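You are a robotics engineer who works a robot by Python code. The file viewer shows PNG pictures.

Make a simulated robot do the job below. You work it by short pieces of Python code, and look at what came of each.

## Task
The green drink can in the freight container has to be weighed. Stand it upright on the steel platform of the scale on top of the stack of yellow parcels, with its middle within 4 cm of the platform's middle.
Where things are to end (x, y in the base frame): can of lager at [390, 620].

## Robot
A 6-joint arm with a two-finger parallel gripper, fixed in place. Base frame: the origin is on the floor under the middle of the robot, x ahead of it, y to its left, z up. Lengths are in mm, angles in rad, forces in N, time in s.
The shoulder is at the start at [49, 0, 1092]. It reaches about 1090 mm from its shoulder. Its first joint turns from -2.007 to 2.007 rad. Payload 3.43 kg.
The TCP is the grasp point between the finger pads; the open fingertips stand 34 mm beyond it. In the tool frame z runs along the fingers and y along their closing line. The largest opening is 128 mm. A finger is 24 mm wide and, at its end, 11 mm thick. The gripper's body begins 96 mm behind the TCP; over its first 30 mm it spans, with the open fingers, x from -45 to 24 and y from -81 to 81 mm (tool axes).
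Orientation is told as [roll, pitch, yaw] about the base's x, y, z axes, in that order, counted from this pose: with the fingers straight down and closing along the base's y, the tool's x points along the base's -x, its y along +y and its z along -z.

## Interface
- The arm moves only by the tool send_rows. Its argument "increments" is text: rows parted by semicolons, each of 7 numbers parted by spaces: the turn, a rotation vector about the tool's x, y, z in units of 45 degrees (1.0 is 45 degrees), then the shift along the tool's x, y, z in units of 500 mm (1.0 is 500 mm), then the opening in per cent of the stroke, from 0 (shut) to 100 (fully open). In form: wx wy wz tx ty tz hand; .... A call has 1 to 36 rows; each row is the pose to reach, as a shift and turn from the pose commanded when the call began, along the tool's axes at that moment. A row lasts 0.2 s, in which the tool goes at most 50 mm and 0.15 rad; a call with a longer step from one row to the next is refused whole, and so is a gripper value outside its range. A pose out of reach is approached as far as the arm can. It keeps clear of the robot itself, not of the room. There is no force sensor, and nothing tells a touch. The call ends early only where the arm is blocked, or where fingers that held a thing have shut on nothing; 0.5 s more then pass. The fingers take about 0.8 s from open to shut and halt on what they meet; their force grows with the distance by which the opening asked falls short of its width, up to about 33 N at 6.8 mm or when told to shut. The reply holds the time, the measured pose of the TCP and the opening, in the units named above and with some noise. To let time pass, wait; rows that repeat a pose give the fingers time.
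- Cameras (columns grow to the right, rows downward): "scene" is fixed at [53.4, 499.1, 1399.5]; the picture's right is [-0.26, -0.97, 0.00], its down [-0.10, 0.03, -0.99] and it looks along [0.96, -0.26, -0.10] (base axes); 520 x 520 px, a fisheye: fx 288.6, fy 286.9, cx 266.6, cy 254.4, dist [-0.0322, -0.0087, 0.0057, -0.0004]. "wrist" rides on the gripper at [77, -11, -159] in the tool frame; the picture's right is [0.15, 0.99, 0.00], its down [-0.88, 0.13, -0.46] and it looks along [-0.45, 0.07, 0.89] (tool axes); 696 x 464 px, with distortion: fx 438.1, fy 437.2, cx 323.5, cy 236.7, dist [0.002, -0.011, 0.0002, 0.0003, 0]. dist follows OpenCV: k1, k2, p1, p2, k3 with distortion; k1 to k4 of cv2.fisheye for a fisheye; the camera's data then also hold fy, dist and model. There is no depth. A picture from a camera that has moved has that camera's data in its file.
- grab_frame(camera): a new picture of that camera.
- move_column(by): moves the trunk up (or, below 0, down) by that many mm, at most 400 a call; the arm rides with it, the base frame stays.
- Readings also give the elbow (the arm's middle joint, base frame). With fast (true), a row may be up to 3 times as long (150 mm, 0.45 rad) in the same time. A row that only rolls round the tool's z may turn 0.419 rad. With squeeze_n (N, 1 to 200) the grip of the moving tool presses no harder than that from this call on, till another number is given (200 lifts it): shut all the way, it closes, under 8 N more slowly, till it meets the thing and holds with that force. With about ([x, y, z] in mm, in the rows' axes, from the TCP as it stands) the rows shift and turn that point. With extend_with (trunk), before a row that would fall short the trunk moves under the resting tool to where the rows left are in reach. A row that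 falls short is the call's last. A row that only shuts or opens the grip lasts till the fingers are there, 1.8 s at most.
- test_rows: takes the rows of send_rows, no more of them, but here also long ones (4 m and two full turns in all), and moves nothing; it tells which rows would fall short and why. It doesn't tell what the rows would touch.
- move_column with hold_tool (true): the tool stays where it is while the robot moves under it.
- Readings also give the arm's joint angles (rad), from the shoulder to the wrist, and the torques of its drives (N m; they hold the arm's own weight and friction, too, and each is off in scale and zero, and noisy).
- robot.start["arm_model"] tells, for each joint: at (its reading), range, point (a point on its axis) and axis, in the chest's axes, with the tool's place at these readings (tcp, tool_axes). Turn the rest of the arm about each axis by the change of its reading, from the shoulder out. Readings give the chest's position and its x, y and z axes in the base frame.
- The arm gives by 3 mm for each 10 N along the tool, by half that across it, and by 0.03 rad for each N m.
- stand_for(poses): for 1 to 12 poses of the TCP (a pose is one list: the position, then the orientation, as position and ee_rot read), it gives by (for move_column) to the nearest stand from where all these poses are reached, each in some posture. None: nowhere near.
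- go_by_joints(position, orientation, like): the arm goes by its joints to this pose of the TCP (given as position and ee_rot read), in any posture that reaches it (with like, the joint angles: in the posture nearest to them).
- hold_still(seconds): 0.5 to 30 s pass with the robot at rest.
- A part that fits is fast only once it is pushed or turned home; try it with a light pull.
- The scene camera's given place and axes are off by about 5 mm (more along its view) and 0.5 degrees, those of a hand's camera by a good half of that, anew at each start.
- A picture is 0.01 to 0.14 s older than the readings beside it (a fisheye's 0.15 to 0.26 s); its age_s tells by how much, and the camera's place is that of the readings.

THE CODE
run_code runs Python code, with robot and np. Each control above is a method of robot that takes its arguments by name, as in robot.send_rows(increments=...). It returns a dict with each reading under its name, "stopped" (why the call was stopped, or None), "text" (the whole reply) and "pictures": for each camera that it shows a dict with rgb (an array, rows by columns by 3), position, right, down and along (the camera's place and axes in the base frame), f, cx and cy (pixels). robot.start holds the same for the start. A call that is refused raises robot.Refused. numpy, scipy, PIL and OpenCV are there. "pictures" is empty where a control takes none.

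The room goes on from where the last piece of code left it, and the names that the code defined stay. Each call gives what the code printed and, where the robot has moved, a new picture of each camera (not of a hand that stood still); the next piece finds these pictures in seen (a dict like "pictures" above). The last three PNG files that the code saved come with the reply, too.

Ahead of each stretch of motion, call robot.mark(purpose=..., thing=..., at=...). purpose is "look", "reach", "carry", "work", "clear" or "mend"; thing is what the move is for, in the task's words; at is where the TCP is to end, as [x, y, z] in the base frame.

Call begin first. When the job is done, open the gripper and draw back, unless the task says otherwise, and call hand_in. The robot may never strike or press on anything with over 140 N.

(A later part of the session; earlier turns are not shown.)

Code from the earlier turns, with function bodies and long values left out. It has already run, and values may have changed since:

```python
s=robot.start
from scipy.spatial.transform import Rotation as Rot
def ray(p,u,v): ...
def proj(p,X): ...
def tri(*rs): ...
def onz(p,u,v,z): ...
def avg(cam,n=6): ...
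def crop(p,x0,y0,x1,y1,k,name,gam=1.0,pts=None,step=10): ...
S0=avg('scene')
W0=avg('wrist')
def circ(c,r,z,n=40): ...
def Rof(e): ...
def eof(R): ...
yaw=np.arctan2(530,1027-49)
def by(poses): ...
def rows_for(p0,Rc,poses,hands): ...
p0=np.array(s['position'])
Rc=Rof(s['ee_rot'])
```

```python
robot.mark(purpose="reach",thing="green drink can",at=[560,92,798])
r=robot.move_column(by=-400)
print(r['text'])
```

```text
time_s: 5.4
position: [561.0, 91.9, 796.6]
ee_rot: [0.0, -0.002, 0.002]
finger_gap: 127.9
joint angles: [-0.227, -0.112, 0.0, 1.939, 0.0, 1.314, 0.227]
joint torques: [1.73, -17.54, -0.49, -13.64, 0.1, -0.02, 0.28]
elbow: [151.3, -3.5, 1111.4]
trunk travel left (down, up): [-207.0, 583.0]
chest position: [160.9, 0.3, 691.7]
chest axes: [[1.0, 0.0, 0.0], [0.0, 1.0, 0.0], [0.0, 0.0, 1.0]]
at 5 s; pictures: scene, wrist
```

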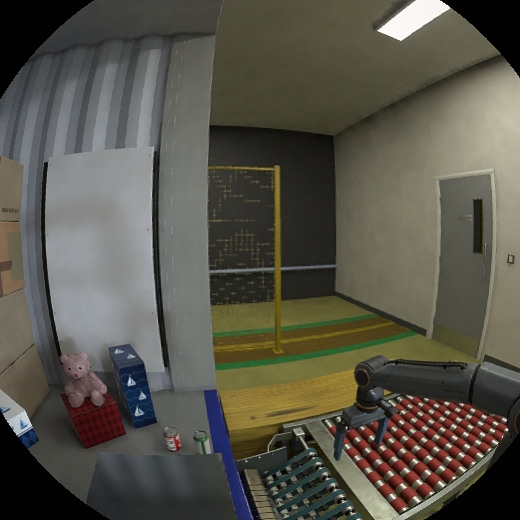

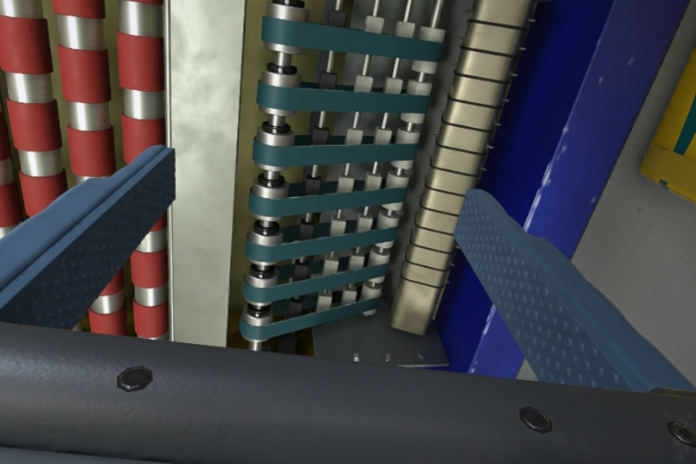

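```python
W1=avg('wrist')
from scipy.optimize import least_squares
am=s['arm_model'];CH=np.array(r['chest position'])
def fk(q,ch=None):
    ch=CH if ch is None else ch
    T=np.eye(4);pts=[]
    for i in range(7):
        a=np.array(am['axis'][i]);p=np.array(am['point'][i])
        pts.append(T[:3,:3]@p+T[:3,3]+ch)
        if np.linalg.norm(a)<.5: continue
        Ri=Rot.from_rotvec(a/np.linalg.norm(a)*(q[i]-am['at'][i])).as_matrix()
        Ti=np.eye(4);Ti[:3,:3]=Ri;Ti[:3,3]=p-Ri@p;T=T@Ti
    return T[:3,:3]@np.array(am['tcp'])+T[:3,3]+ch,T[:3,:3]@np.array(am['tool_axes']).T,pts
def ik(p,R,q0):
    idx=[0,1,3,4,5,6]
    def f(x):
        q=np.zeros(7);q[idx]=x;a,B,_=fk(q);return np.r_[(a-p)/300,Rot.from_matrix(B@R.T).as_rotvec()]
    o=least_squares(f,np.array(q0)[idx]);q=np.zeros(7);q[idx]=o.x;return q,np.linalg.norm(o.fun)
def az(p): return np.arctan2(p[1]-CH[1],p[0]-CH[0])
def Rin(p,pit,roll=0): return Rof([0,pit,az(p)])@Rot.from_rotvec([0,0,roll]).as_matrix()
def ease(n,k=3):
    v=np.array([min(1,(i+.7)/k,(n-i-.3)/k) for i in range(n)]);return np.cumsum(v)/v.sum()
def show(poses,q,pp=None):
    for p,R in poses:
        q,e=ik(p,R,q);print(np.round(p),eof(R).round(2),q.round(2),round(e,4),'elbow',fk(q)[2][3].round(),'wrist',fk(q)[2][5].round())
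cur=r
pc=np.array(cur['position']);Rc=Rof(cur['ee_rot'])
can=np.array([1027,530.])
a=az(can);u=np.array([np.cos(a),np.sin(a),0])
pre=np.r_[can,615]-u*125
poses=[]
for t in ease(16):
    p=pc+(pre-pc)*t;poses.append((p,Rin(p,-.72*t,az(pc)*(1-t))))
show(poses,cur['joint angles'])
inc=rows_for(pc,Rc,poses,[100]*len(poses))
print(robot.test_rows(increments=inc)['text'])
show([(np.r_[can,480],Rin(can,pt)) for pt in(-.88,-.92,-.96)],ik(*poses[-1],cur['joint angles'])[0])
print(tri(ray(W0,517,110),ray(W1,640,173)))
```

```text
[567.  98. 793.] [ 0.   -0.01  0.02] [-0.24 -0.1   0.    1.93  0.    1.3   0.22] 0.0 elbow [ 160.   -0. 1114.] wrist [ 564.   98. 1044.]
[582. 114. 786.] [ 0.01 -0.04  0.05] [-0.26 -0.07  0.    1.92  0.    1.25  0.21] 0.0 elbow [ 172.    3. 1114.] wrist [ 572.  111. 1037.]
[607. 139. 774.] [ 0.02 -0.09  0.1 ] [-0.3  -0.02  0.    1.9   0.    1.17  0.2 ] 0.0 elbow [ 191.   10. 1113.] wrist [ 585.  132. 1024.]
[633. 167. 760.] [ 0.03 -0.14  0.16] [-0.34  0.03  0.    1.88  0.    1.08  0.18] 0.0 elbow [ 213.   19. 1110.] wrist [ 599.  155. 1008.]
[660. 195. 746.] [ 0.03 -0.2   0.21] [-0.37  0.09  0.    1.85  0.    1.    0.16] 0.0 elbow [ 235.   29. 1106.] wrist [614. 177. 993.]
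[687. 223. 733.] [ 0.04 -0.25  0.25] [-0.4   0.15  0.    1.81  0.    0.92  0.15] 0.0 elbow [ 258.   41. 1100.] wrist [629. 198. 976.]
[714. 251. 719.] [ 0.04 -0.3   0.29] [-0.43  0.22  0.    1.77  0.    0.84  0.13] 0.0 elbow [ 280.   54. 1093.] wrist [645. 219. 959.]
[741. 278. 706.] [ 0.04 -0.36  0.33] [-0.45  0.28  0.    1.73 -0.    0.77  0.11] 0.0 elbow [ 303.   68. 1083.] wrist [661. 240. 941.]
[767. 306. 692.] [ 0.04 -0.41  0.36] [-0.47  0.35  0.    1.68 -0.    0.7   0.1 ] 0.0 elbow [ 325.   83. 1072.] wrist [677. 261. 922.]
[794. 334. 679.] [ 0.04 -0.47  0.4 ] [-0.49  0.42  0.    1.62 -0.    0.63  0.08] 0.0 elbow [ 347.   98. 1058.] wrist [694. 281. 903.]
[821. 362. 665.] [ 0.04 -0.52  0.43] [-0.5   0.5   0.    1.56 -0.    0.57  0.06] 0.0 elbow [ 368.  114. 1041.] wrist [712. 302. 883.]
[848. 390. 652.] [ 0.03 -0.57  0.46] [-0.52  0.57  0.    1.48 -0.    0.51  0.05] 0.0 elbow [ 389.  130. 1022.] wrist [729. 322. 862.]
[875. 417. 638.] [ 0.02 -0.63  0.49] [-0.53  0.65  0.    1.4  -0.    0.46  0.03] 0.0 elbow [ 410.  146. 1000.] wrist [747. 343. 841.]
[899. 443. 626.] [ 0.01 -0.68  0.52] [-0.54  0.73  0.    1.32 -0.    0.42  0.01] 0.0 elbow [428. 160. 977.] wrist [764. 362. 821.]
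[914. 458. 618.] [ 0.   -0.71  0.54] [-0.55  0.78  0.    1.26 -0.    0.4   0.  ] 0.0 elbow [438. 169. 961.] wrist [775. 374. 809.]
[920. 465. 615.] [-0.   -0.72  0.55] [-0.55  0.8   0.    1.23 -0.    0.39  0.  ] 0.0 elbow [443. 173. 954.] wrist [779. 378. 804.]
every row is in reach
[1027.  530.  480.] [ 0.   -0.88  0.55] [-0.55  1.32  0.    0.64 -0.    0.31  0.  ] 0.0 elbow [516. 218. 758.] wrist [862. 429. 640.]
[1027.  530.  480.] [ 0.   -0.92  0.55] [-0.55  1.3   0.    0.7  -0.    0.23  0.  ] 0.0 elbow [515. 217. 766.] wrist [857. 426. 632.]
[1027.  530.  480.] [ 0.   -0.96  0.55] [-0.55  1.28  0.    0.74 -0.    0.16  0.  ] 0.0 elbow [514. 216. 772.] wrist [852. 423. 624.]
(array([601. , 500.3, 428.9]), [0.6, 0.6])
at 5 s; pictures: scene, wrist
```

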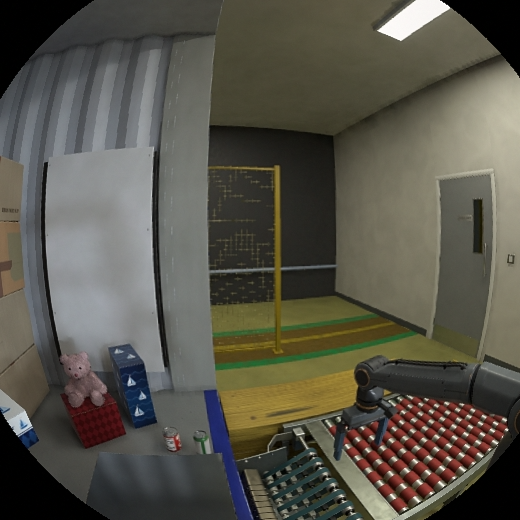

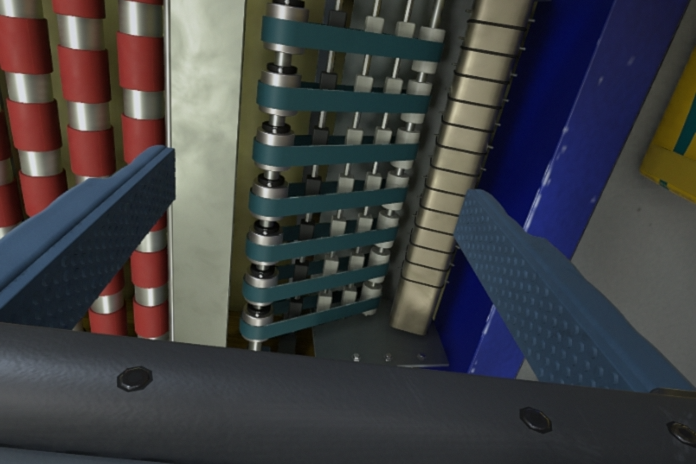

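```python
robot.mark(purpose="reach",thing="green drink can",at=pre.round().tolist())
r=robot.send_rows(increments=inc);print(r['text'])
cmd=poses[-1];cur=r;CH=np.array(r['chest position'])
W2=avg('wrist');S2=avg('scene')
crop(W2,200,20,460,280,4,'a.png',.8,step=20)
```

```text
time_s: 9.0
position: [921.5, 466.1, 613.7]
ee_rot: [-0.004, -0.716, 0.547]
finger_gap: 127.9
joint angles: [-0.552, 0.808, 0.0, 1.223, -0.014, 0.394, 0.014]
joint torques: [1.22, -52.88, -0.74, -14.23, 0.01, -0.96, 0.33]
elbow: [442.6, 175.8, 949.2]
joints allow a turn about the tool's z of: [2.967, -2.967]
trunk travel left (down, up): [-207.0, 583.0]
chest position: [160.9, 0.4, 691.7]
chest axes: [[1.0, 0.0, -0.0001], [0.0, 1.0, -0.0001], [0.0001, 0.0001, 1.0]]
at 9 s; pictures: scene, wrist, a.png
```

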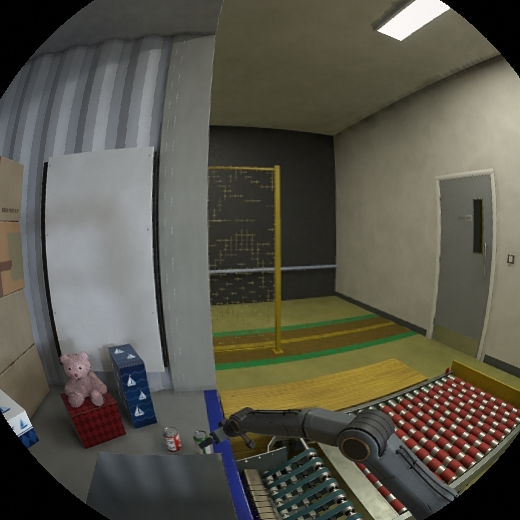

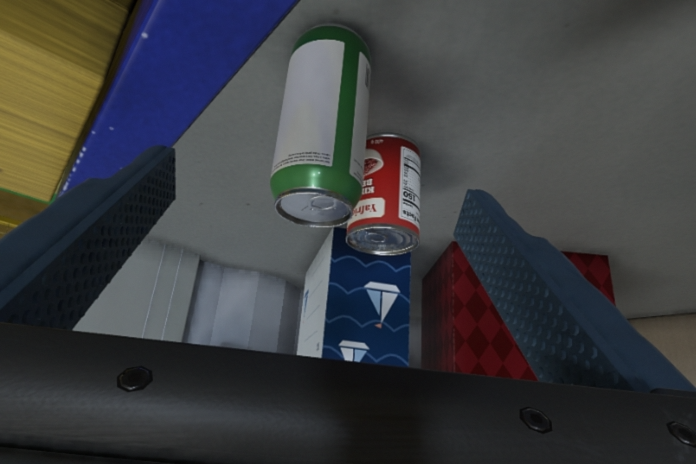

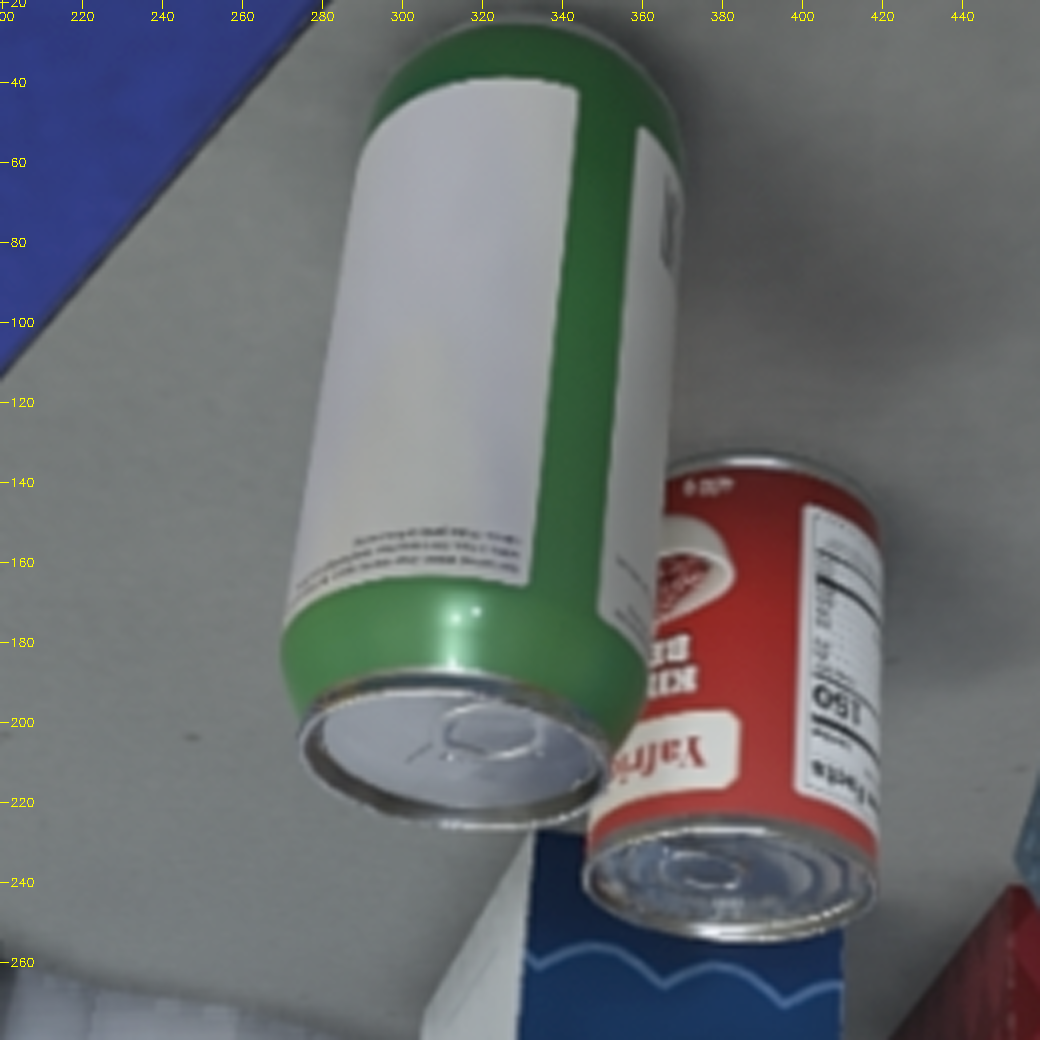

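```python
print(tri(ray(S0,199.5,434),ray(W0,484.4,309.7),ray(W2,313.2,208.3)))
print(tri(ray(W0,484.4,309.7),ray(W2,313.2,208.3)))
rim=np.array([(300,745),(320,785),(380,815),(470,829),(540,824),(590,802),(608,772),(585,725),(520,690),(450,679),(380,683),(325,708)])/4+[199.5,19.5]
for rad in (26,27,27.5,28):
    def f(x): return [np.linalg.norm((lambda o,d:o+d*(x[2]-o[2])/d[2])(*ray(W2,*uv))[:2]-x[:2])-rad for uv in rim]
    o=least_squares(f,[1027,530,538]);print(rad,o.x.round(1),np.std(o.fun).round(2))
c,_=tri(ray(S0,199.5,434),ray(W0,484.4,309.7),ray(W2,313.2,208.3),ray(W2,313.2,208.3),ray(W2,313.2,208.3))
P=np.vstack([circ(c,27,c[2]),circ(c,33,c[2]-18),circ(c,33,c[2]-140),circ(c,25,c[2]-150)])
crop(W2,250,0,400,240,5,'a.png',.8,proj(W2,P),step=20)
print(c,'red',tri(ray(S0,170,431.5),ray(W2,382,239)))
```

```text
(array([1022.7,  528.7,  544.6]), [3.6, 1.1, 3.2])
(array([1019.4,  524.8,  550.2]), [0.2, 0.2])
26 [996.9 510.  564.2] 1.22
27 [1004.9  515.4  559.6] 1.27
27.5 [1009.   518.   557.3] 1.29
28 [1013.   520.7  555. ] 1.31
[1021.9  527.7  546.9] red (array([1091.7,  664.1,  506.9]), [3.2, 3.2])
at 9 s; pictures: a.png
```

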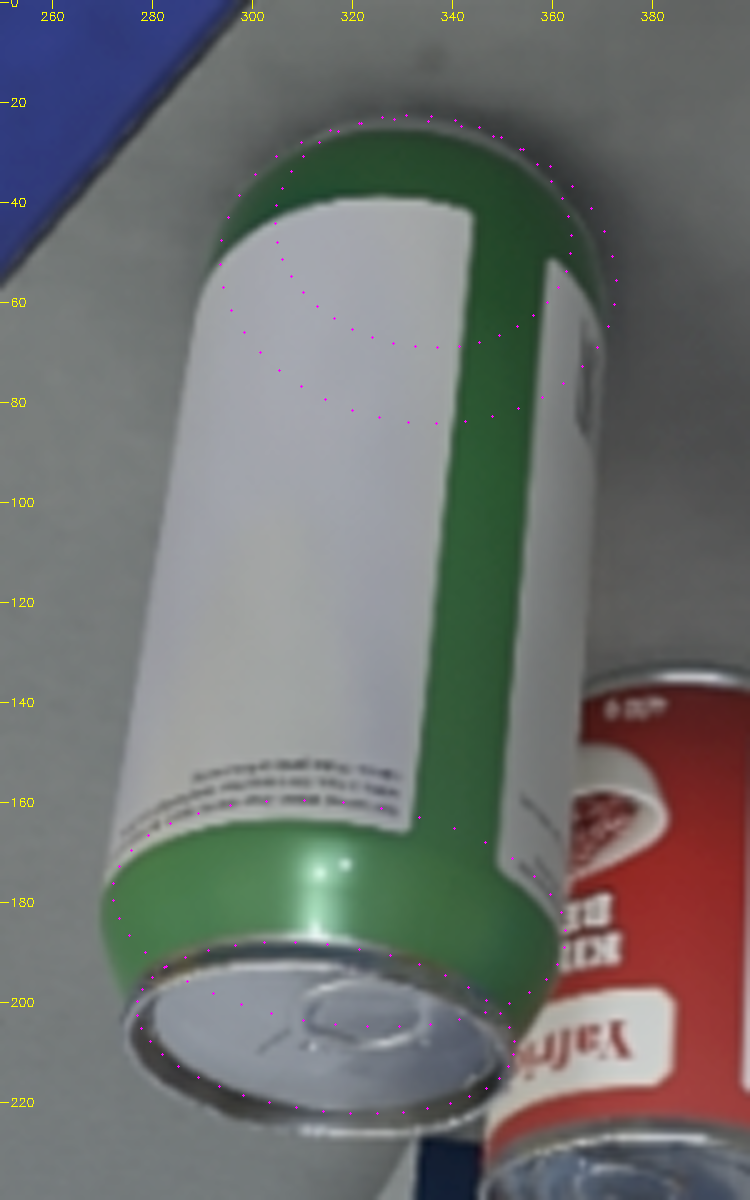

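```python
print('label top',tri(ray(W0,482.6,293.2),ray(W2,331.4,165.8)),'label bottom',tri(ray(W0,468.5,268.6),ray(W2,343.9,42.2)))
L=[(288.9,60),(282.2,100),(275.6,140),(270.6,172)];Rr=[(370.2,70),(368.3,100),(365.8,135),(362.2,178)]
def dl(uv,x):
    o,d=ray(W2,*uv);n=np.array([-d[1],d[0]]);n/=np.linalg.norm(n);return abs((x-o[:2])@n)
for rad in (32.5,33,33.5):
    o=least_squares(lambda x:[dl(uv,x)-rad for uv in L+Rr],[1020,525]);print(rad,o.x.round(1),o.fun.round(1))
c=np.array([1016.5,522.8,550.5])
P=np.vstack([circ(c,27.5,c[2]),circ(c,33,c[2]-18),circ(c,33,c[2]-140),circ(c,25,c[2]-149)])
crop(W2,250,0,400,240,5,'a.png',.8,proj(W2,P),step=20)
can=np.array([1017.5,523.3]);PIT=-.92
G=np.r_[can,495.]
def pit_of(R): return -np.arccos(-R[2,2])
poses=[]
for t in ease(9):
    p=cmd[0]+(G-cmd[0])*t;poses.append((p,Rin(p,-.72+(PIT+.72)*t)))
show(poses,cur['joint angles'])
inc=rows_for(cmd[0],cmd[1],poses,[100]*len(poses))
print(robot.test_rows(increments=inc)['text'])
```

```text
label top (array([987. , 514.5, 534.2]), [0.7, 0.7]) label bottom (array([984. , 511.5, 432.6]), [0.9, 0.9])
32.5 [1015.4  521.6] [ 0.3  0.1 -0.  -0.4 -0.3  0.   0.2  0.1]
33 [1018.9  523.9] [ 0.3  0.1 -0.  -0.4 -0.3  0.   0.2  0.1]
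33.5 [1022.4  526.2] [ 0.3  0.1 -0.  -0.4 -0.3  0.   0.2  0.1]
[924. 467. 611.] [ 0.   -0.73  0.55] [-0.55  0.81  0.    1.22 -0.    0.38  0.  ] 0.0 elbow [446. 174. 950.] wrist [782. 380. 798.]
[933. 472. 600.] [ 0.   -0.74  0.55] [-0.55  0.85  0.    1.2  -0.    0.35  0.  ] 0.0 elbow [452. 179. 940.] wrist [787. 383. 785.]
[946. 480. 583.] [-0.   -0.77  0.55] [-0.55  0.9   0.    1.16 -0.    0.31  0.  ] 0.0 elbow [463. 185. 922.] wrist [797. 389. 763.]
[961. 489. 564.] [ 0.   -0.8   0.55] [-0.55  0.96  0.    1.1  -0.    0.28  0.  ] 0.0 elbow [474. 192. 900.] wrist [807. 395. 738.]
[977. 499. 546.] [-0.   -0.84  0.55] [-0.55  1.02  0.    1.04 -0.    0.24  0.  ] 0.0 elbow [485. 198. 876.] wrist [818. 402. 714.]
[992. 508. 527.] [ 0.   -0.87  0.55] [-0.55  1.09  0.    0.97 -0.    0.22  0.  ] 0.0 elbow [495. 204. 849.] wrist [828. 408. 689.]
[1005.  516.  510.] [ 0.   -0.9   0.55] [-0.55  1.16  0.    0.89 -0.    0.2   0.  ] 0.0 elbow [503. 209. 823.] wrist [838. 414. 667.]
[1014.  521.  499.] [ 0.   -0.91  0.55] [-0.55  1.2   0.    0.83 -0.    0.19  0.  ] 0.0 elbow [508. 212. 804.] wrist [844. 418. 653.]
[1018.  523.  495.] [ 0.   -0.92  0.55] [-0.55  1.22  0.    0.8  -0.    0.19  0.  ] 0.0 elbow [510. 213. 796.] wrist [847. 419. 647.]
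every row is in reach
at 9 s; pictures: scene, wrist, a.png
```

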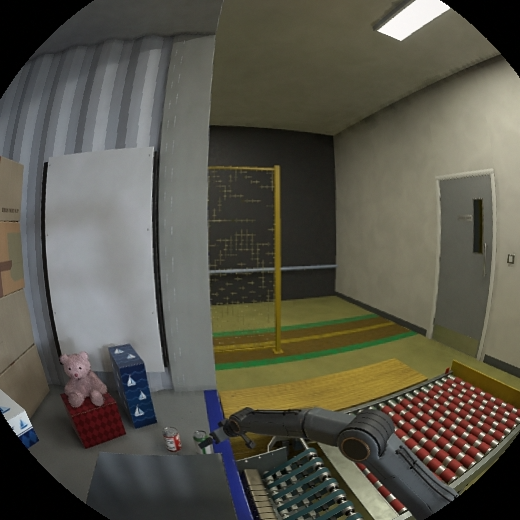

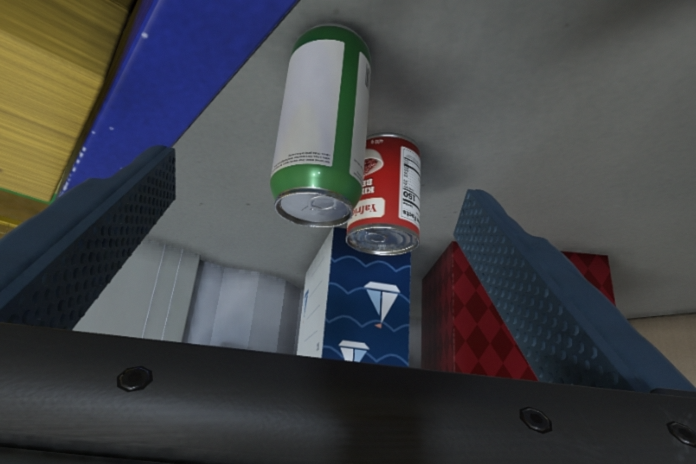

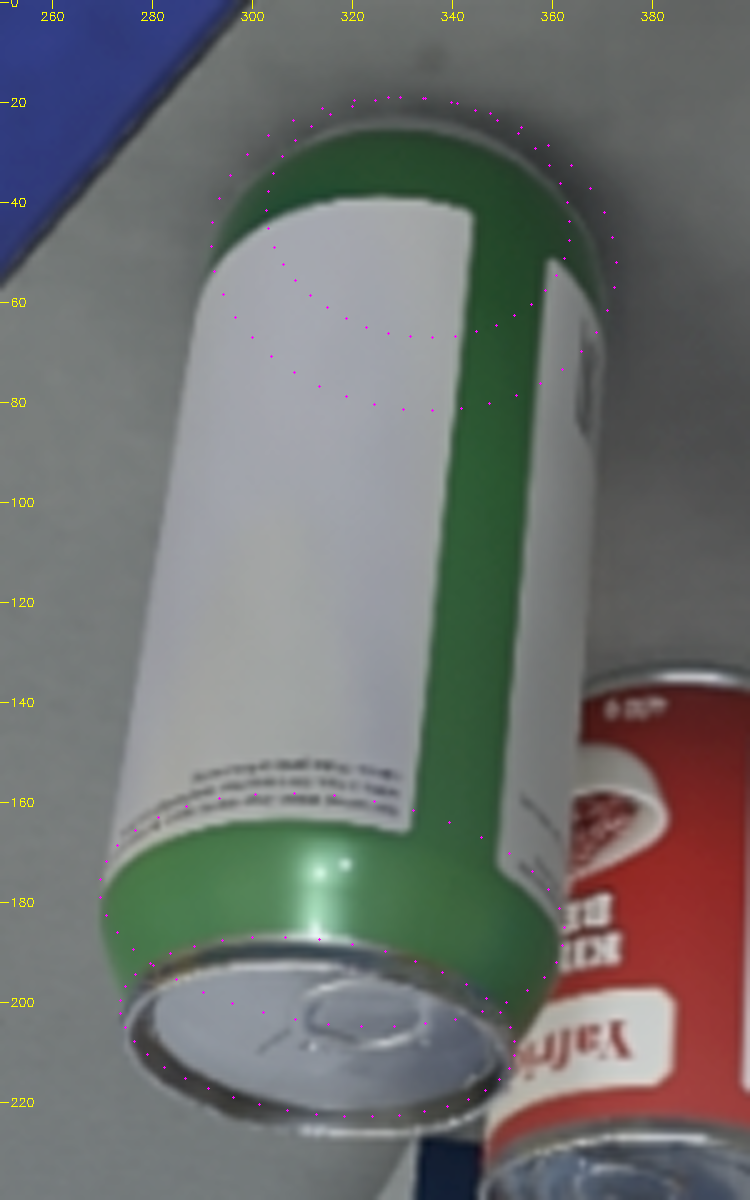

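```python
robot.mark(purpose="reach",thing="green drink can",at=G.round().tolist())
r=robot.send_rows(increments=inc);print(r['text'])
cmd=poses[-1];cur=r
W3=avg('wrist');S3=avg('scene')
P=np.vstack([circ(can,27.5,552),circ(can,33,534),circ(can,33,495),circ(can,33,433),circ(can,33,413)])
crop(W3,130,0,530,400,3,'a.png',.7,proj(W3,P),step=20)
crop(S3,150,400,290,480,9,'b.png',.8)
```

```text
time_s: 11.3
position: [1015.8, 521.9, 494.0]
ee_rot: [0.003, -0.917, 0.545]
finger_gap: 127.9
joint angles: [-0.548, 1.227, 0.0, 0.799, 0.005, 0.199, -0.003]
joint torques: [1.39, -60.43, -0.55, -14.15, 0.03, -1.18, 0.34]
elbow: [510.5, 212.5, 795.6]
joints allow a turn about the tool's z of: [2.967, -2.967]
trunk travel left (down, up): [-207.0, 583.0]
chest position: [160.9, 0.4, 691.7]
chest axes: [[1.0, 0.0, -0.0001], [0.0, 1.0, -0.0001], [0.0001, 0.0001, 1.0]]
at 11 s; pictures: scene, wrist, a.png, b.png
```

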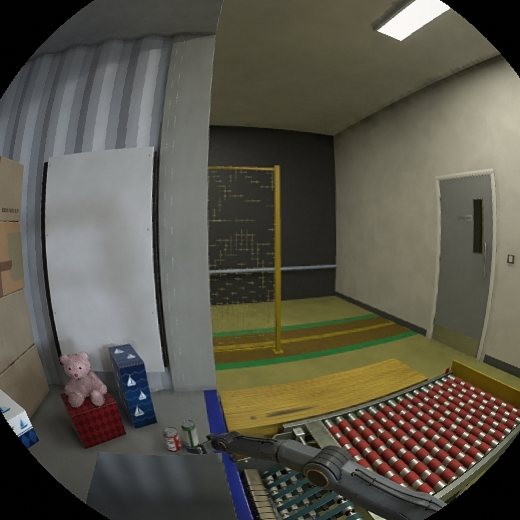

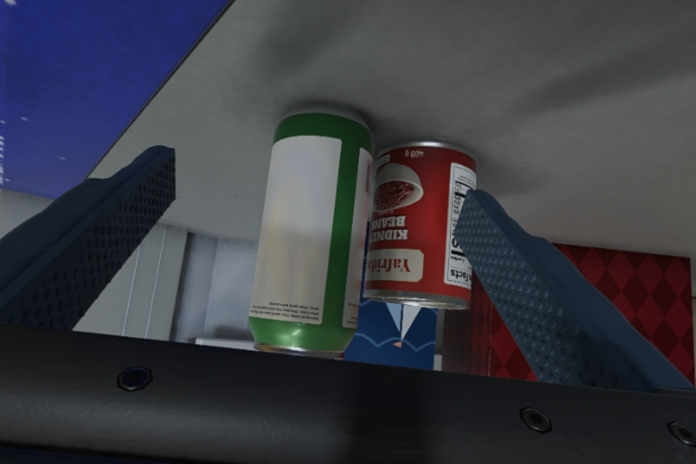

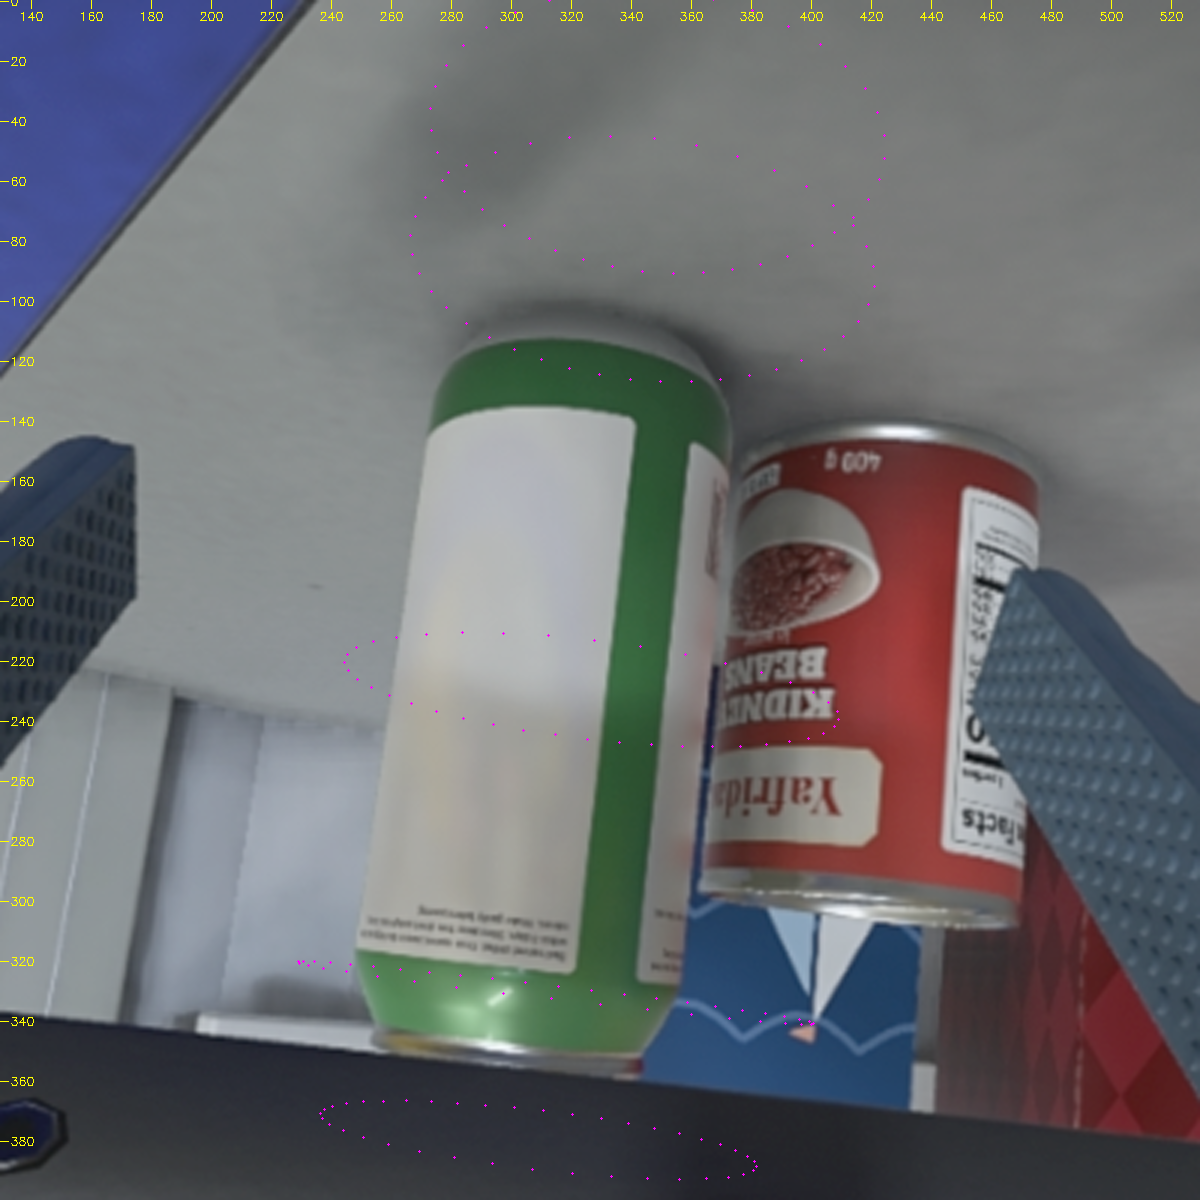

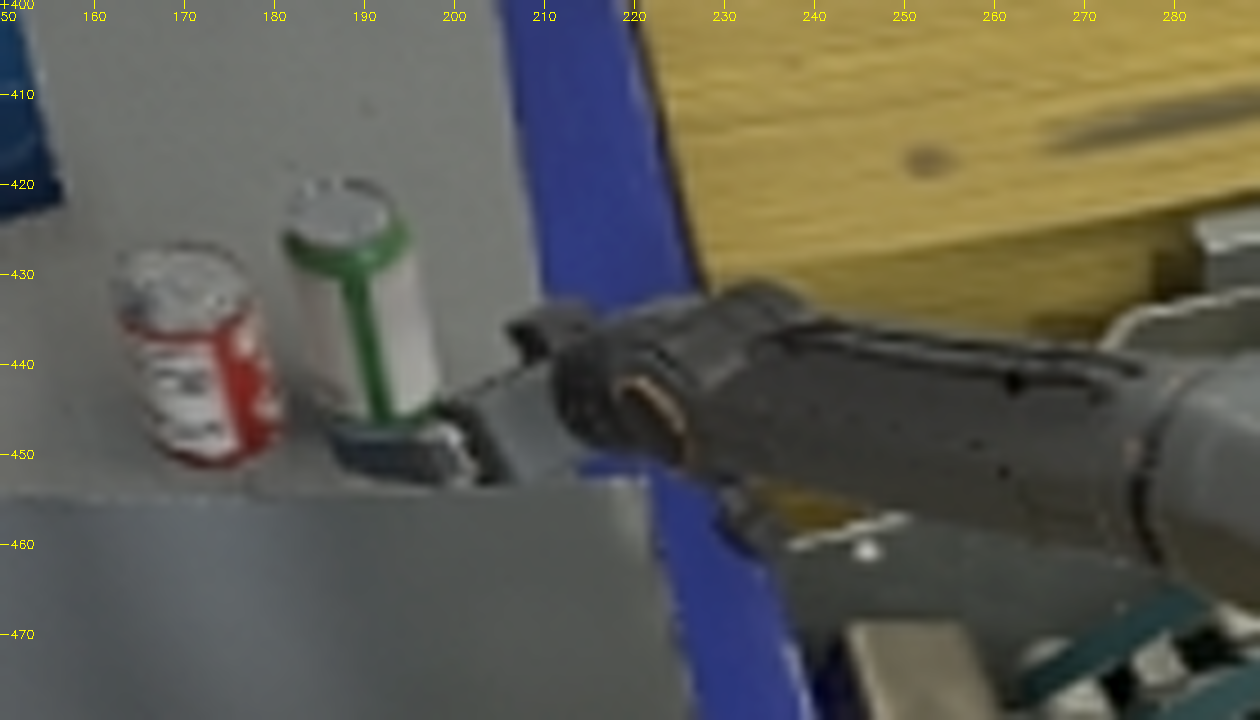

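```python
W3b=avg('wrist');S3b=avg('scene')
print('change',np.abs(W3b['rgb'].astype(int)-W3['rgb'])[100:350,240:480].mean())
def fitcyl(p,pts,rad,x0):
    def dl(uv,x):
        o,d=ray(p,*uv);n=np.array([-d[1],d[0]]);n/=np.linalg.norm(n);return abs((x-o[:2])@n)
    o=least_squares(lambda x:[dl(uv,x)-rad for uv in pts],x0);return o.x.round(1),o.fun.round(1)
pts=[(271.8,146),(265.5,190),(258.2,245),(251.5,293),(248.3,315),(373.3,150),(369.5,195),(364,245),(359.3,293),(356.5,325)]
for rad in (32.5,33): print(fitcyl(W3,pts,rad,[1105,570]))
print('scene lid old/new',onz(S0,199.5,434,550),onz(S3,187.2,423,550))
print('red',tri(ray(W2,382,239),ray(W3,416,300.5)),fitcyl(W3,[(475.8,165),(470.3,295),(363.2,290),(374.8,180)],37,[1092,664]))
print('red label corners',tri(ray(W2,400.3,145.5),ray(W3,450.7,161.5)),tri(ray(W2,397.7,217.7),ray(W3,443,282.5)))
crop(S0,150,400,230,470,14,'a.png',.8);crop(S3b,150,400,230,470,14,'b.png',.8)
crop(W3b,230,90,490,370,4,'c.png',.7,step=20)
```

```text
change 3.6494944444444446
(array([1099.4,  571.5]), array([ 0.5,  0.3, -0.1, -0.3, -0.4, -0.3,  0.2, -0.1, -0. ,  0.2]))
(array([1102.9,  573.8]), array([ 0.5,  0.4, -0.1, -0.3, -0.4, -0.3,  0.2, -0.1, -0. ,  0.2]))
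scene lid old/new [1011.5  529.6  550. ] [1095.9  579.   550. ]
red (array([1095.2,  664.8,  508.2]), [0.1, 0.1]) (array([1093.5,  661.7]), array([-0.5,  0.5,  0.2, -0.3]))
red label corners (array([1064.8,  655.2,  411.6]), [0.4, 0.4]) (array([1064.5,  655.2,  496.5]), [0.2, 0.2])
at 11 s; pictures: a.png, b.png, c.png
```

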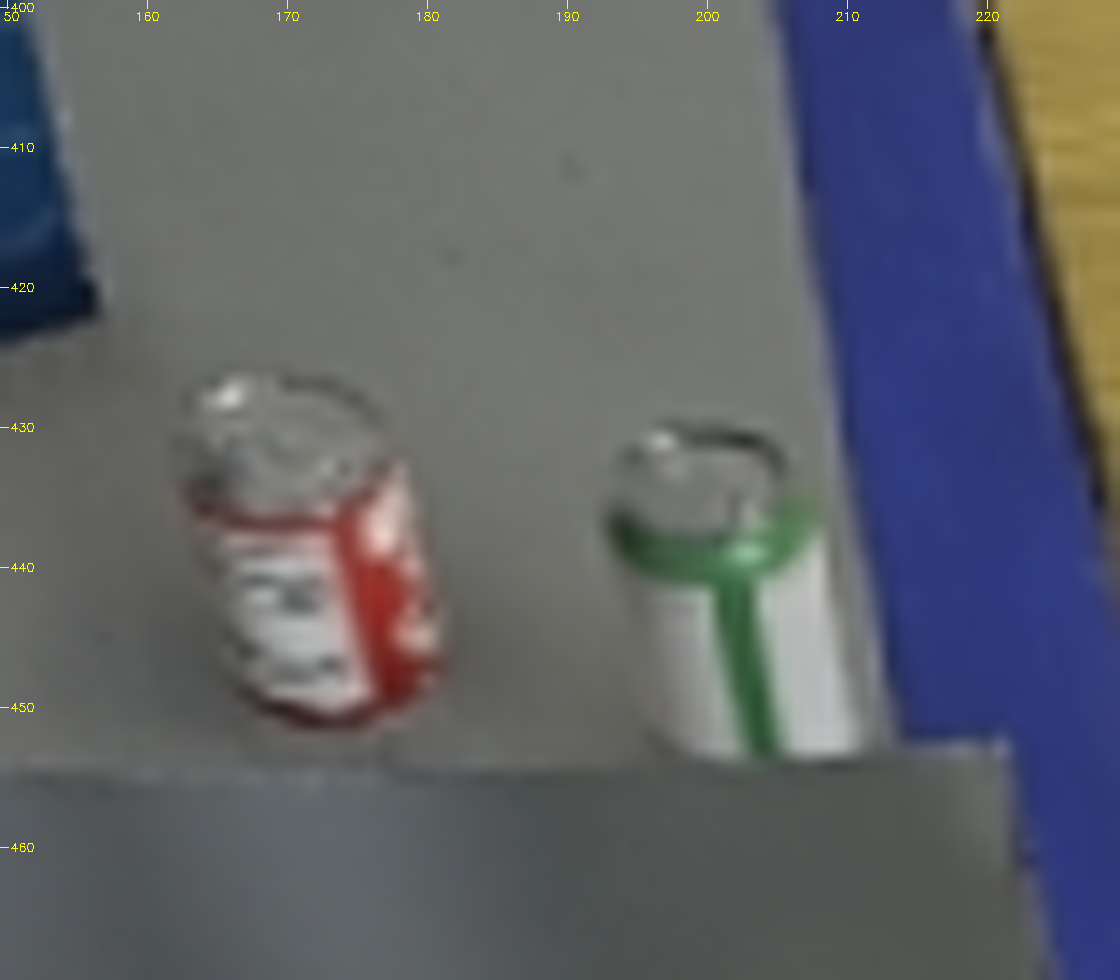

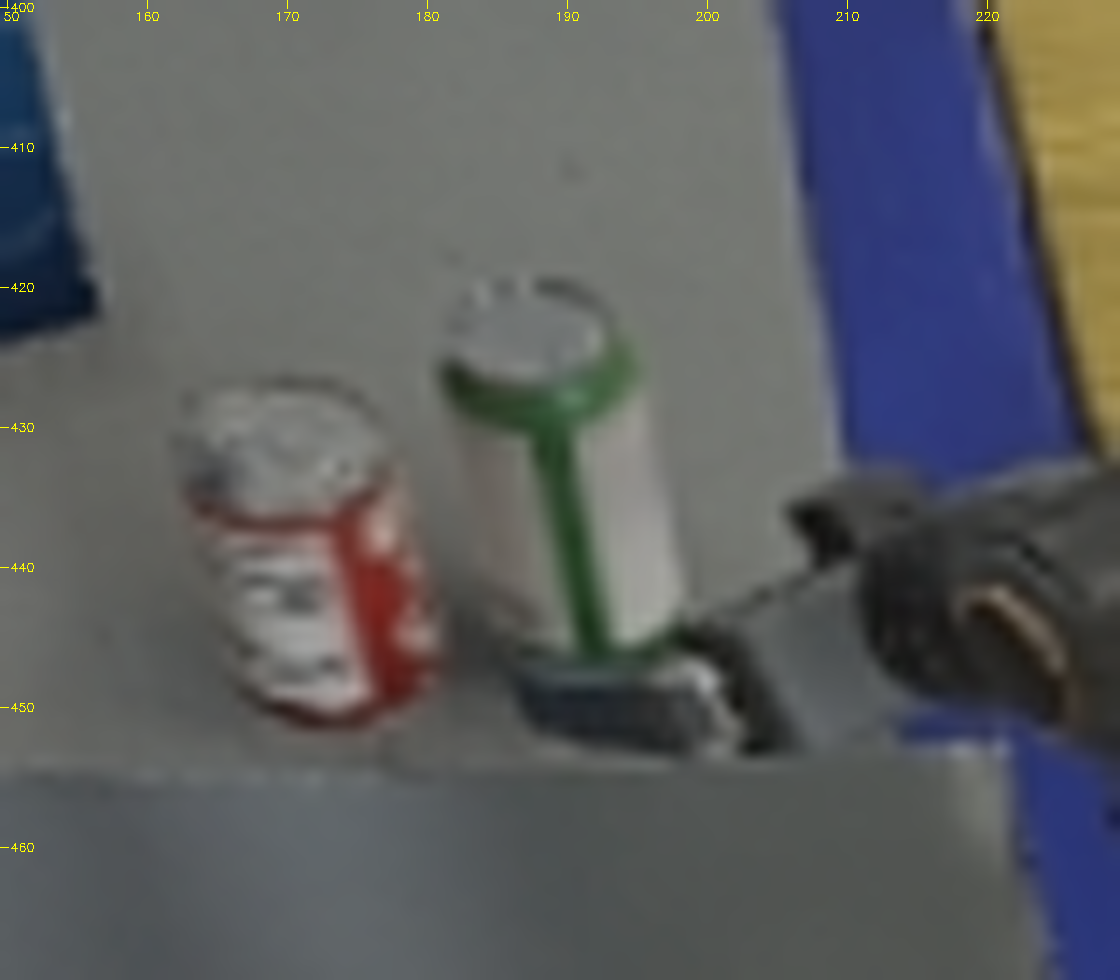

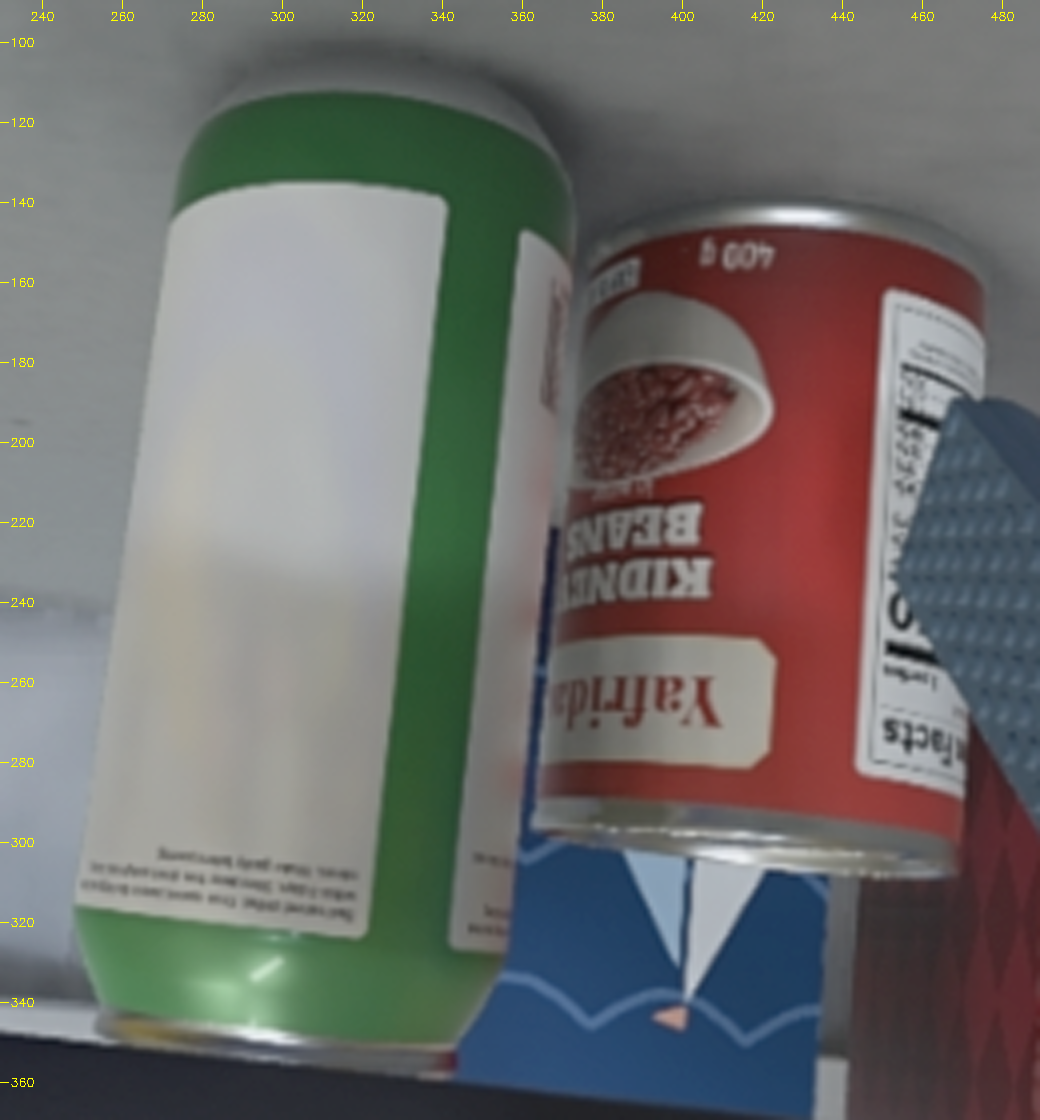

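```python
def tcp_avg(n=8):
    rs=[robot.grab_frame(camera='wrist') for i in range(n)]
    return rs
rs=tcp_avg(2);print(rs[0].keys(),[x.get('position') for x in rs],[x['pictures']['wrist']['position'] for x in rs])
pm=np.array(cur['position']);Rm=Rof(cur['ee_rot'])
print('cam in tool',Rm.T@(W3['position']-pm),Rm.T@W3['right'],Rm.T@W3['along'])
tips=np.array([[12,-64,34],[-12,-64,34],[12,64,34],[-12,64,34]])
print(proj(W3,tips@Rm.T+pm).round(1))
fp=np.array([[x,y,z] for x in (12,-12) for y in (-75,-64,64,75) for z in range(34,-60,-5)])
Wt=dict(W3);Wt['rgb']=W1['rgb']
crop(Wt,0,120,200,340,5,'a.png',.6,proj(W3,fp@Rm.T+pm),step=20)
crop(W3,430,160,696,400,4,'b.png',.6,proj(W3,fp@Rm.T+pm),step=20)
can=np.array([1102.3,573.4]);tin=np.array([1094.5,663.3])
FP=np.array([[x,y,z] for x in np.linspace(-12,12,7) for y in (0,.5,1) for z in np.linspace(-96,34,66)])
def fingers(p,R,gap):
    th=11+(34-FP[:,2])*.08
    A=FP.copy();A[:,1]=gap/2+FP[:,1]*th;B=A*[1,-1,1]
    return np.vstack([A,B])@R.T+p
def dcyl(P,c,rad,top):
    a=np.linalg.norm(P[:,:2]-c,axis=1)-rad;b=P[:,2]-top
    return np.where((a>0)&(b>0),np.hypot(a,b),np.maximum(a,b)).min()
for dz in (-150,-200):
    CH=np.array([160.9-dz*.28,.4,691.7+dz])
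    for yo in (0,.15,.25,.35):
        for th in (15,20,25):
            R=Rof([0,-np.pi/2+np.radians(th),az(can)+yo]);p=np.r_[can,524]-R[:,2]*14
            q,e=ik(p,R,[-.55,1.2,0,.7,-yo*2,.3,yo*2])
            print(dz,yo,th,'clear',round(dcyl(fingers(p,R,84),tin,38,509),1),round(dcyl(fingers(p,R,66),tin,38,509),1),q.round(2),round(e,3))
```

```text
dict_keys(['stopped', 'text', 'taken', 'pictures']) [None, None] [array([875.8, 422.4, 529.8]), array([875.8, 422.4, 529.8])]
cam in tool [  75.76829594  -12.03333121 -157.78546914] [0.14670226 0.98916032 0.00222858] [-0.44864565  0.06457454  0.89138884]
[[188.8 153. ]
 [188.4 202.1]
 [465.6 192.4]
 [451.3 237.6]]
-150 0 15 clear -0.8 5.9 [-0.57  1.13  0.    0.75  0.   -0.05 -0.  ] 0.0
-150 0 20 clear 0.2 6.3 [-0.57  1.15  0.    0.67 -0.    0.1   0.  ] 0.0
-150 0 25 clear 0.2 6.7 [-0.57  1.19  0.    0.54 -0.    0.28  0.  ] 0.0
-150 0.15 15 clear 3.7 8.4 [-0.52  1.15  0.    0.71 -1.43 -0.19  1.37] 0.0
-150 0.15 20 clear 4.2 9.1 [-0.52  1.17  0.    0.63  0.96  0.22 -1.02] 0.0
-150 0.15 25 clear 4.8 9.2 [-0.52  1.21  0.    0.49  0.52  0.36 -0.58] 0.0
-150 0.25 15 clear 7.6 11.0 [-0.49  1.18  0.    0.65 -1.61 -0.32  1.53] 0.0
-150 0.25 20 clear 8.3 11.6 [-0.49  1.21  0.    0.55  1.06  0.35 -1.14] 0.0
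-150 0.25 25 clear 8.5 11.9 [-0.5   1.28  0.    0.36  0.67  0.48 -0.75] 0.0
-150 0.35 15 clear 12.2 14.3 [-0.46  1.24  0.    0.53 -1.75 -0.45  1.64] 0.0
-150 0.35 20 clear 12.6 14.7 [-0.47  1.29  0.    0.39 -2.12 -0.5   2.01] 0.0
-150 0.35 25 clear 12.9 14.9 [-0.47  1.36  0.    0.19 -2.41 -0.61  2.31] 0.018
-200 0 15 clear -0.7 6.0 [-0.57  1.04  0.    0.81  0.   -0.02 -0.  ] 0.0
-200 0 20 clear 0.4 6.3 [-0.57  1.06  0.    0.72 -0.    0.14  0.  ] 0.0
-200 0 25 clear 0.4 6.8 [-0.57  1.1   0.    0.6  -0.    0.31  0.  ] 0.0
-200 0.15 15 clear 4.0 8.6 [-0.53  1.06  0.    0.77 -1.59 -0.19  1.54] 0.0
-200 0.15 20 clear 4.5 9.3 [-0.53  1.08  0.    0.69  0.86  0.24 -0.91] 0.0
-200 0.15 25 clear 5.0 9.4 [-0.53  1.12  0.    0.55  0.49  0.38 -0.54] 0.0
-200 0.25 15 clear 7.9 11.3 [-0.5   1.09  0.    0.72 -1.7  -0.32  1.61] 0.0
-200 0.25 20 clear 8.6 11.8 [-0.5   1.11  0.    0.62  1.    0.37 -1.08] 0.0
-200 0.25 25 clear 8.9 12.1 [-0.5   1.17  0.    0.46  0.66  0.49 -0.74] 0.0
-200 0.35 15 clear 12.5 14.6 [-0.47  1.14  0.    0.62 -1.79 -0.45  1.68] 0.0
-200 0.35 20 clear 13.0 14.9 [-0.47  1.17  0.    0.5   1.02  0.5  -1.12] 0.0
-200 0.35 25 clear 13.2 15.1 [-0.48  1.3   0.    0.19  0.69  0.67 -0.77] 0.004
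at 11 s; pictures: a.png, b.png
```

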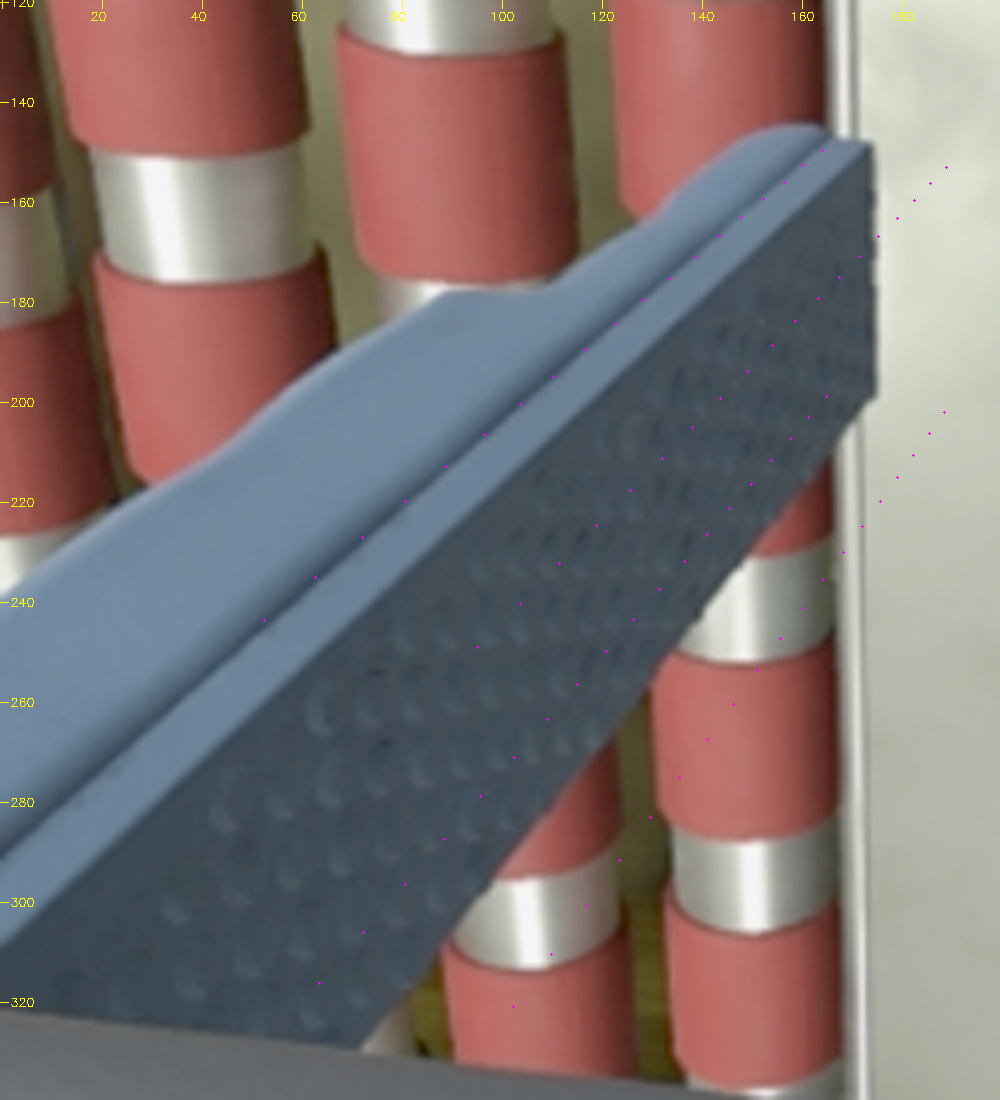

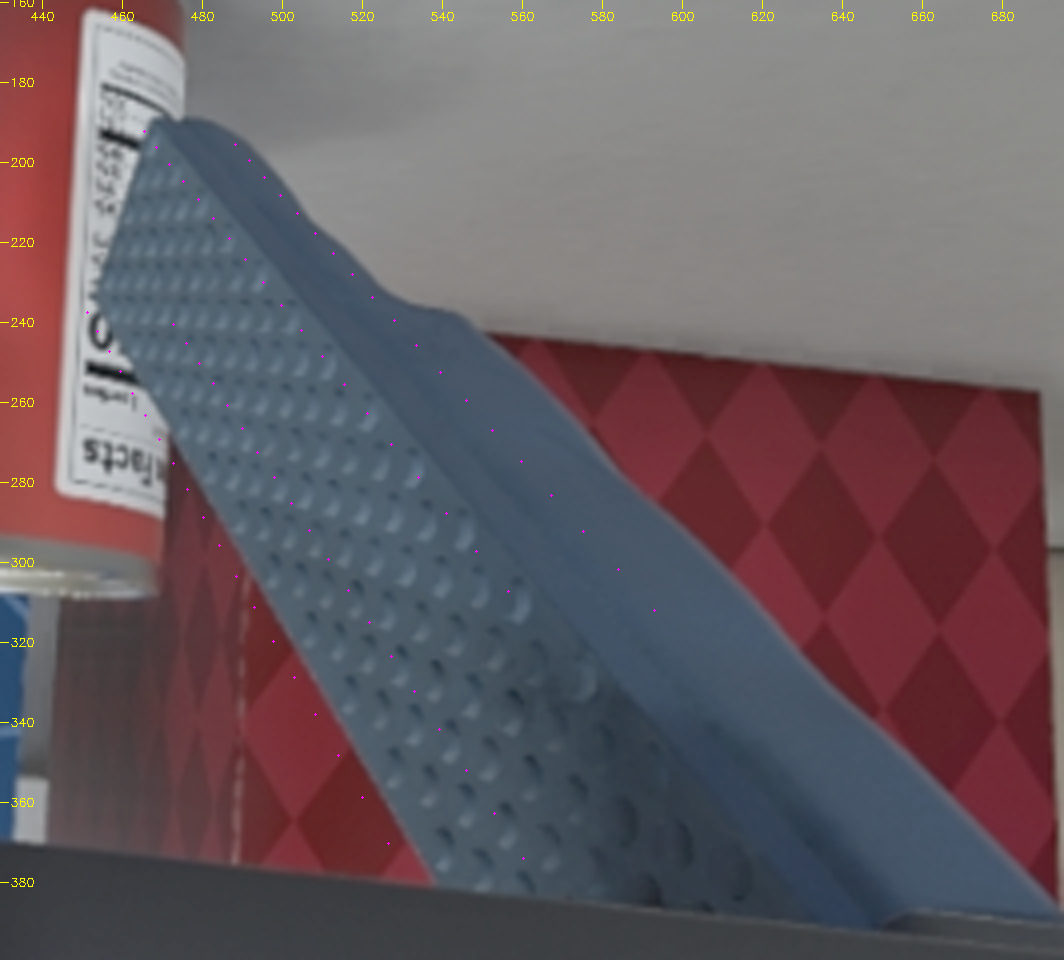

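```python
robot.mark(purpose="reach",thing="green drink can",at=cmd[0].round().tolist())
r=robot.move_column(by=-180,hold_tool=True);print(r['text'])
cur=r;CH=np.array(r['chest position'])
W4=avg('wrist')
CAM=np.array([77,-11,-159.])
Cm=np.stack([W3['right'],W3['down'],W3['along']],1);Ct=Rm.T@Cm
def tool_of(p):
    C=np.stack([p['right'],p['down'],p['along']],1);R=Rot.from_matrix(C@Ct.T).as_matrix();return p['position']-R@CAM,R
for W in (W0,W1,W2,W3,W4):
    p,R=tool_of(W);print(p.round(1),eof(R).round(4))
P=np.vstack([circ(can,27.5,551),circ(can,33,534),circ(can,33,433),circ(can,33,413),circ(tin,37.5,508),circ(tin,37.5,400)])
crop(W4,230,90,490,370,4,'a.png',.7,proj(W4,P),step=20)
```

```text
time_s: 14.3
position: [1016.5, 522.8, 492.5]
ee_rot: [0.003, -0.917, 0.545]
finger_gap: 127.9
joint angles: [-0.581, 0.888, 0.0, 1.018, -0.082, 0.321, 0.101]
joint torques: [0.86, -57.59, -0.52, -15.51, 0.08, -1.26, 0.27]
elbow: [502.3, 194.5, 747.2]
trunk travel left (down, up): [-27.0, 763.0]
chest position: [210.1, 0.5, 511.5]
chest axes: [[1.0, 0.0, -0.0003], [0.0, 1.0, -0.0002], [0.0003, 0.0002, 1.0]]
[ 560.2   90.7 1196.7] [ 0.0015 -0.001  -0.0007]
[560.   92.5 796.4] [ 0.0012 -0.0027 -0.0002]
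[920.4 465.9 614.5] [-0.0046 -0.7185  0.5513]
[1017.8  521.9  494.2] [ 0.003 -0.917  0.545]
[1016.6  521.6  493.1] [ 0.0061 -0.9191  0.5437]
at 14 s; pictures: scene, wrist, a.png
```

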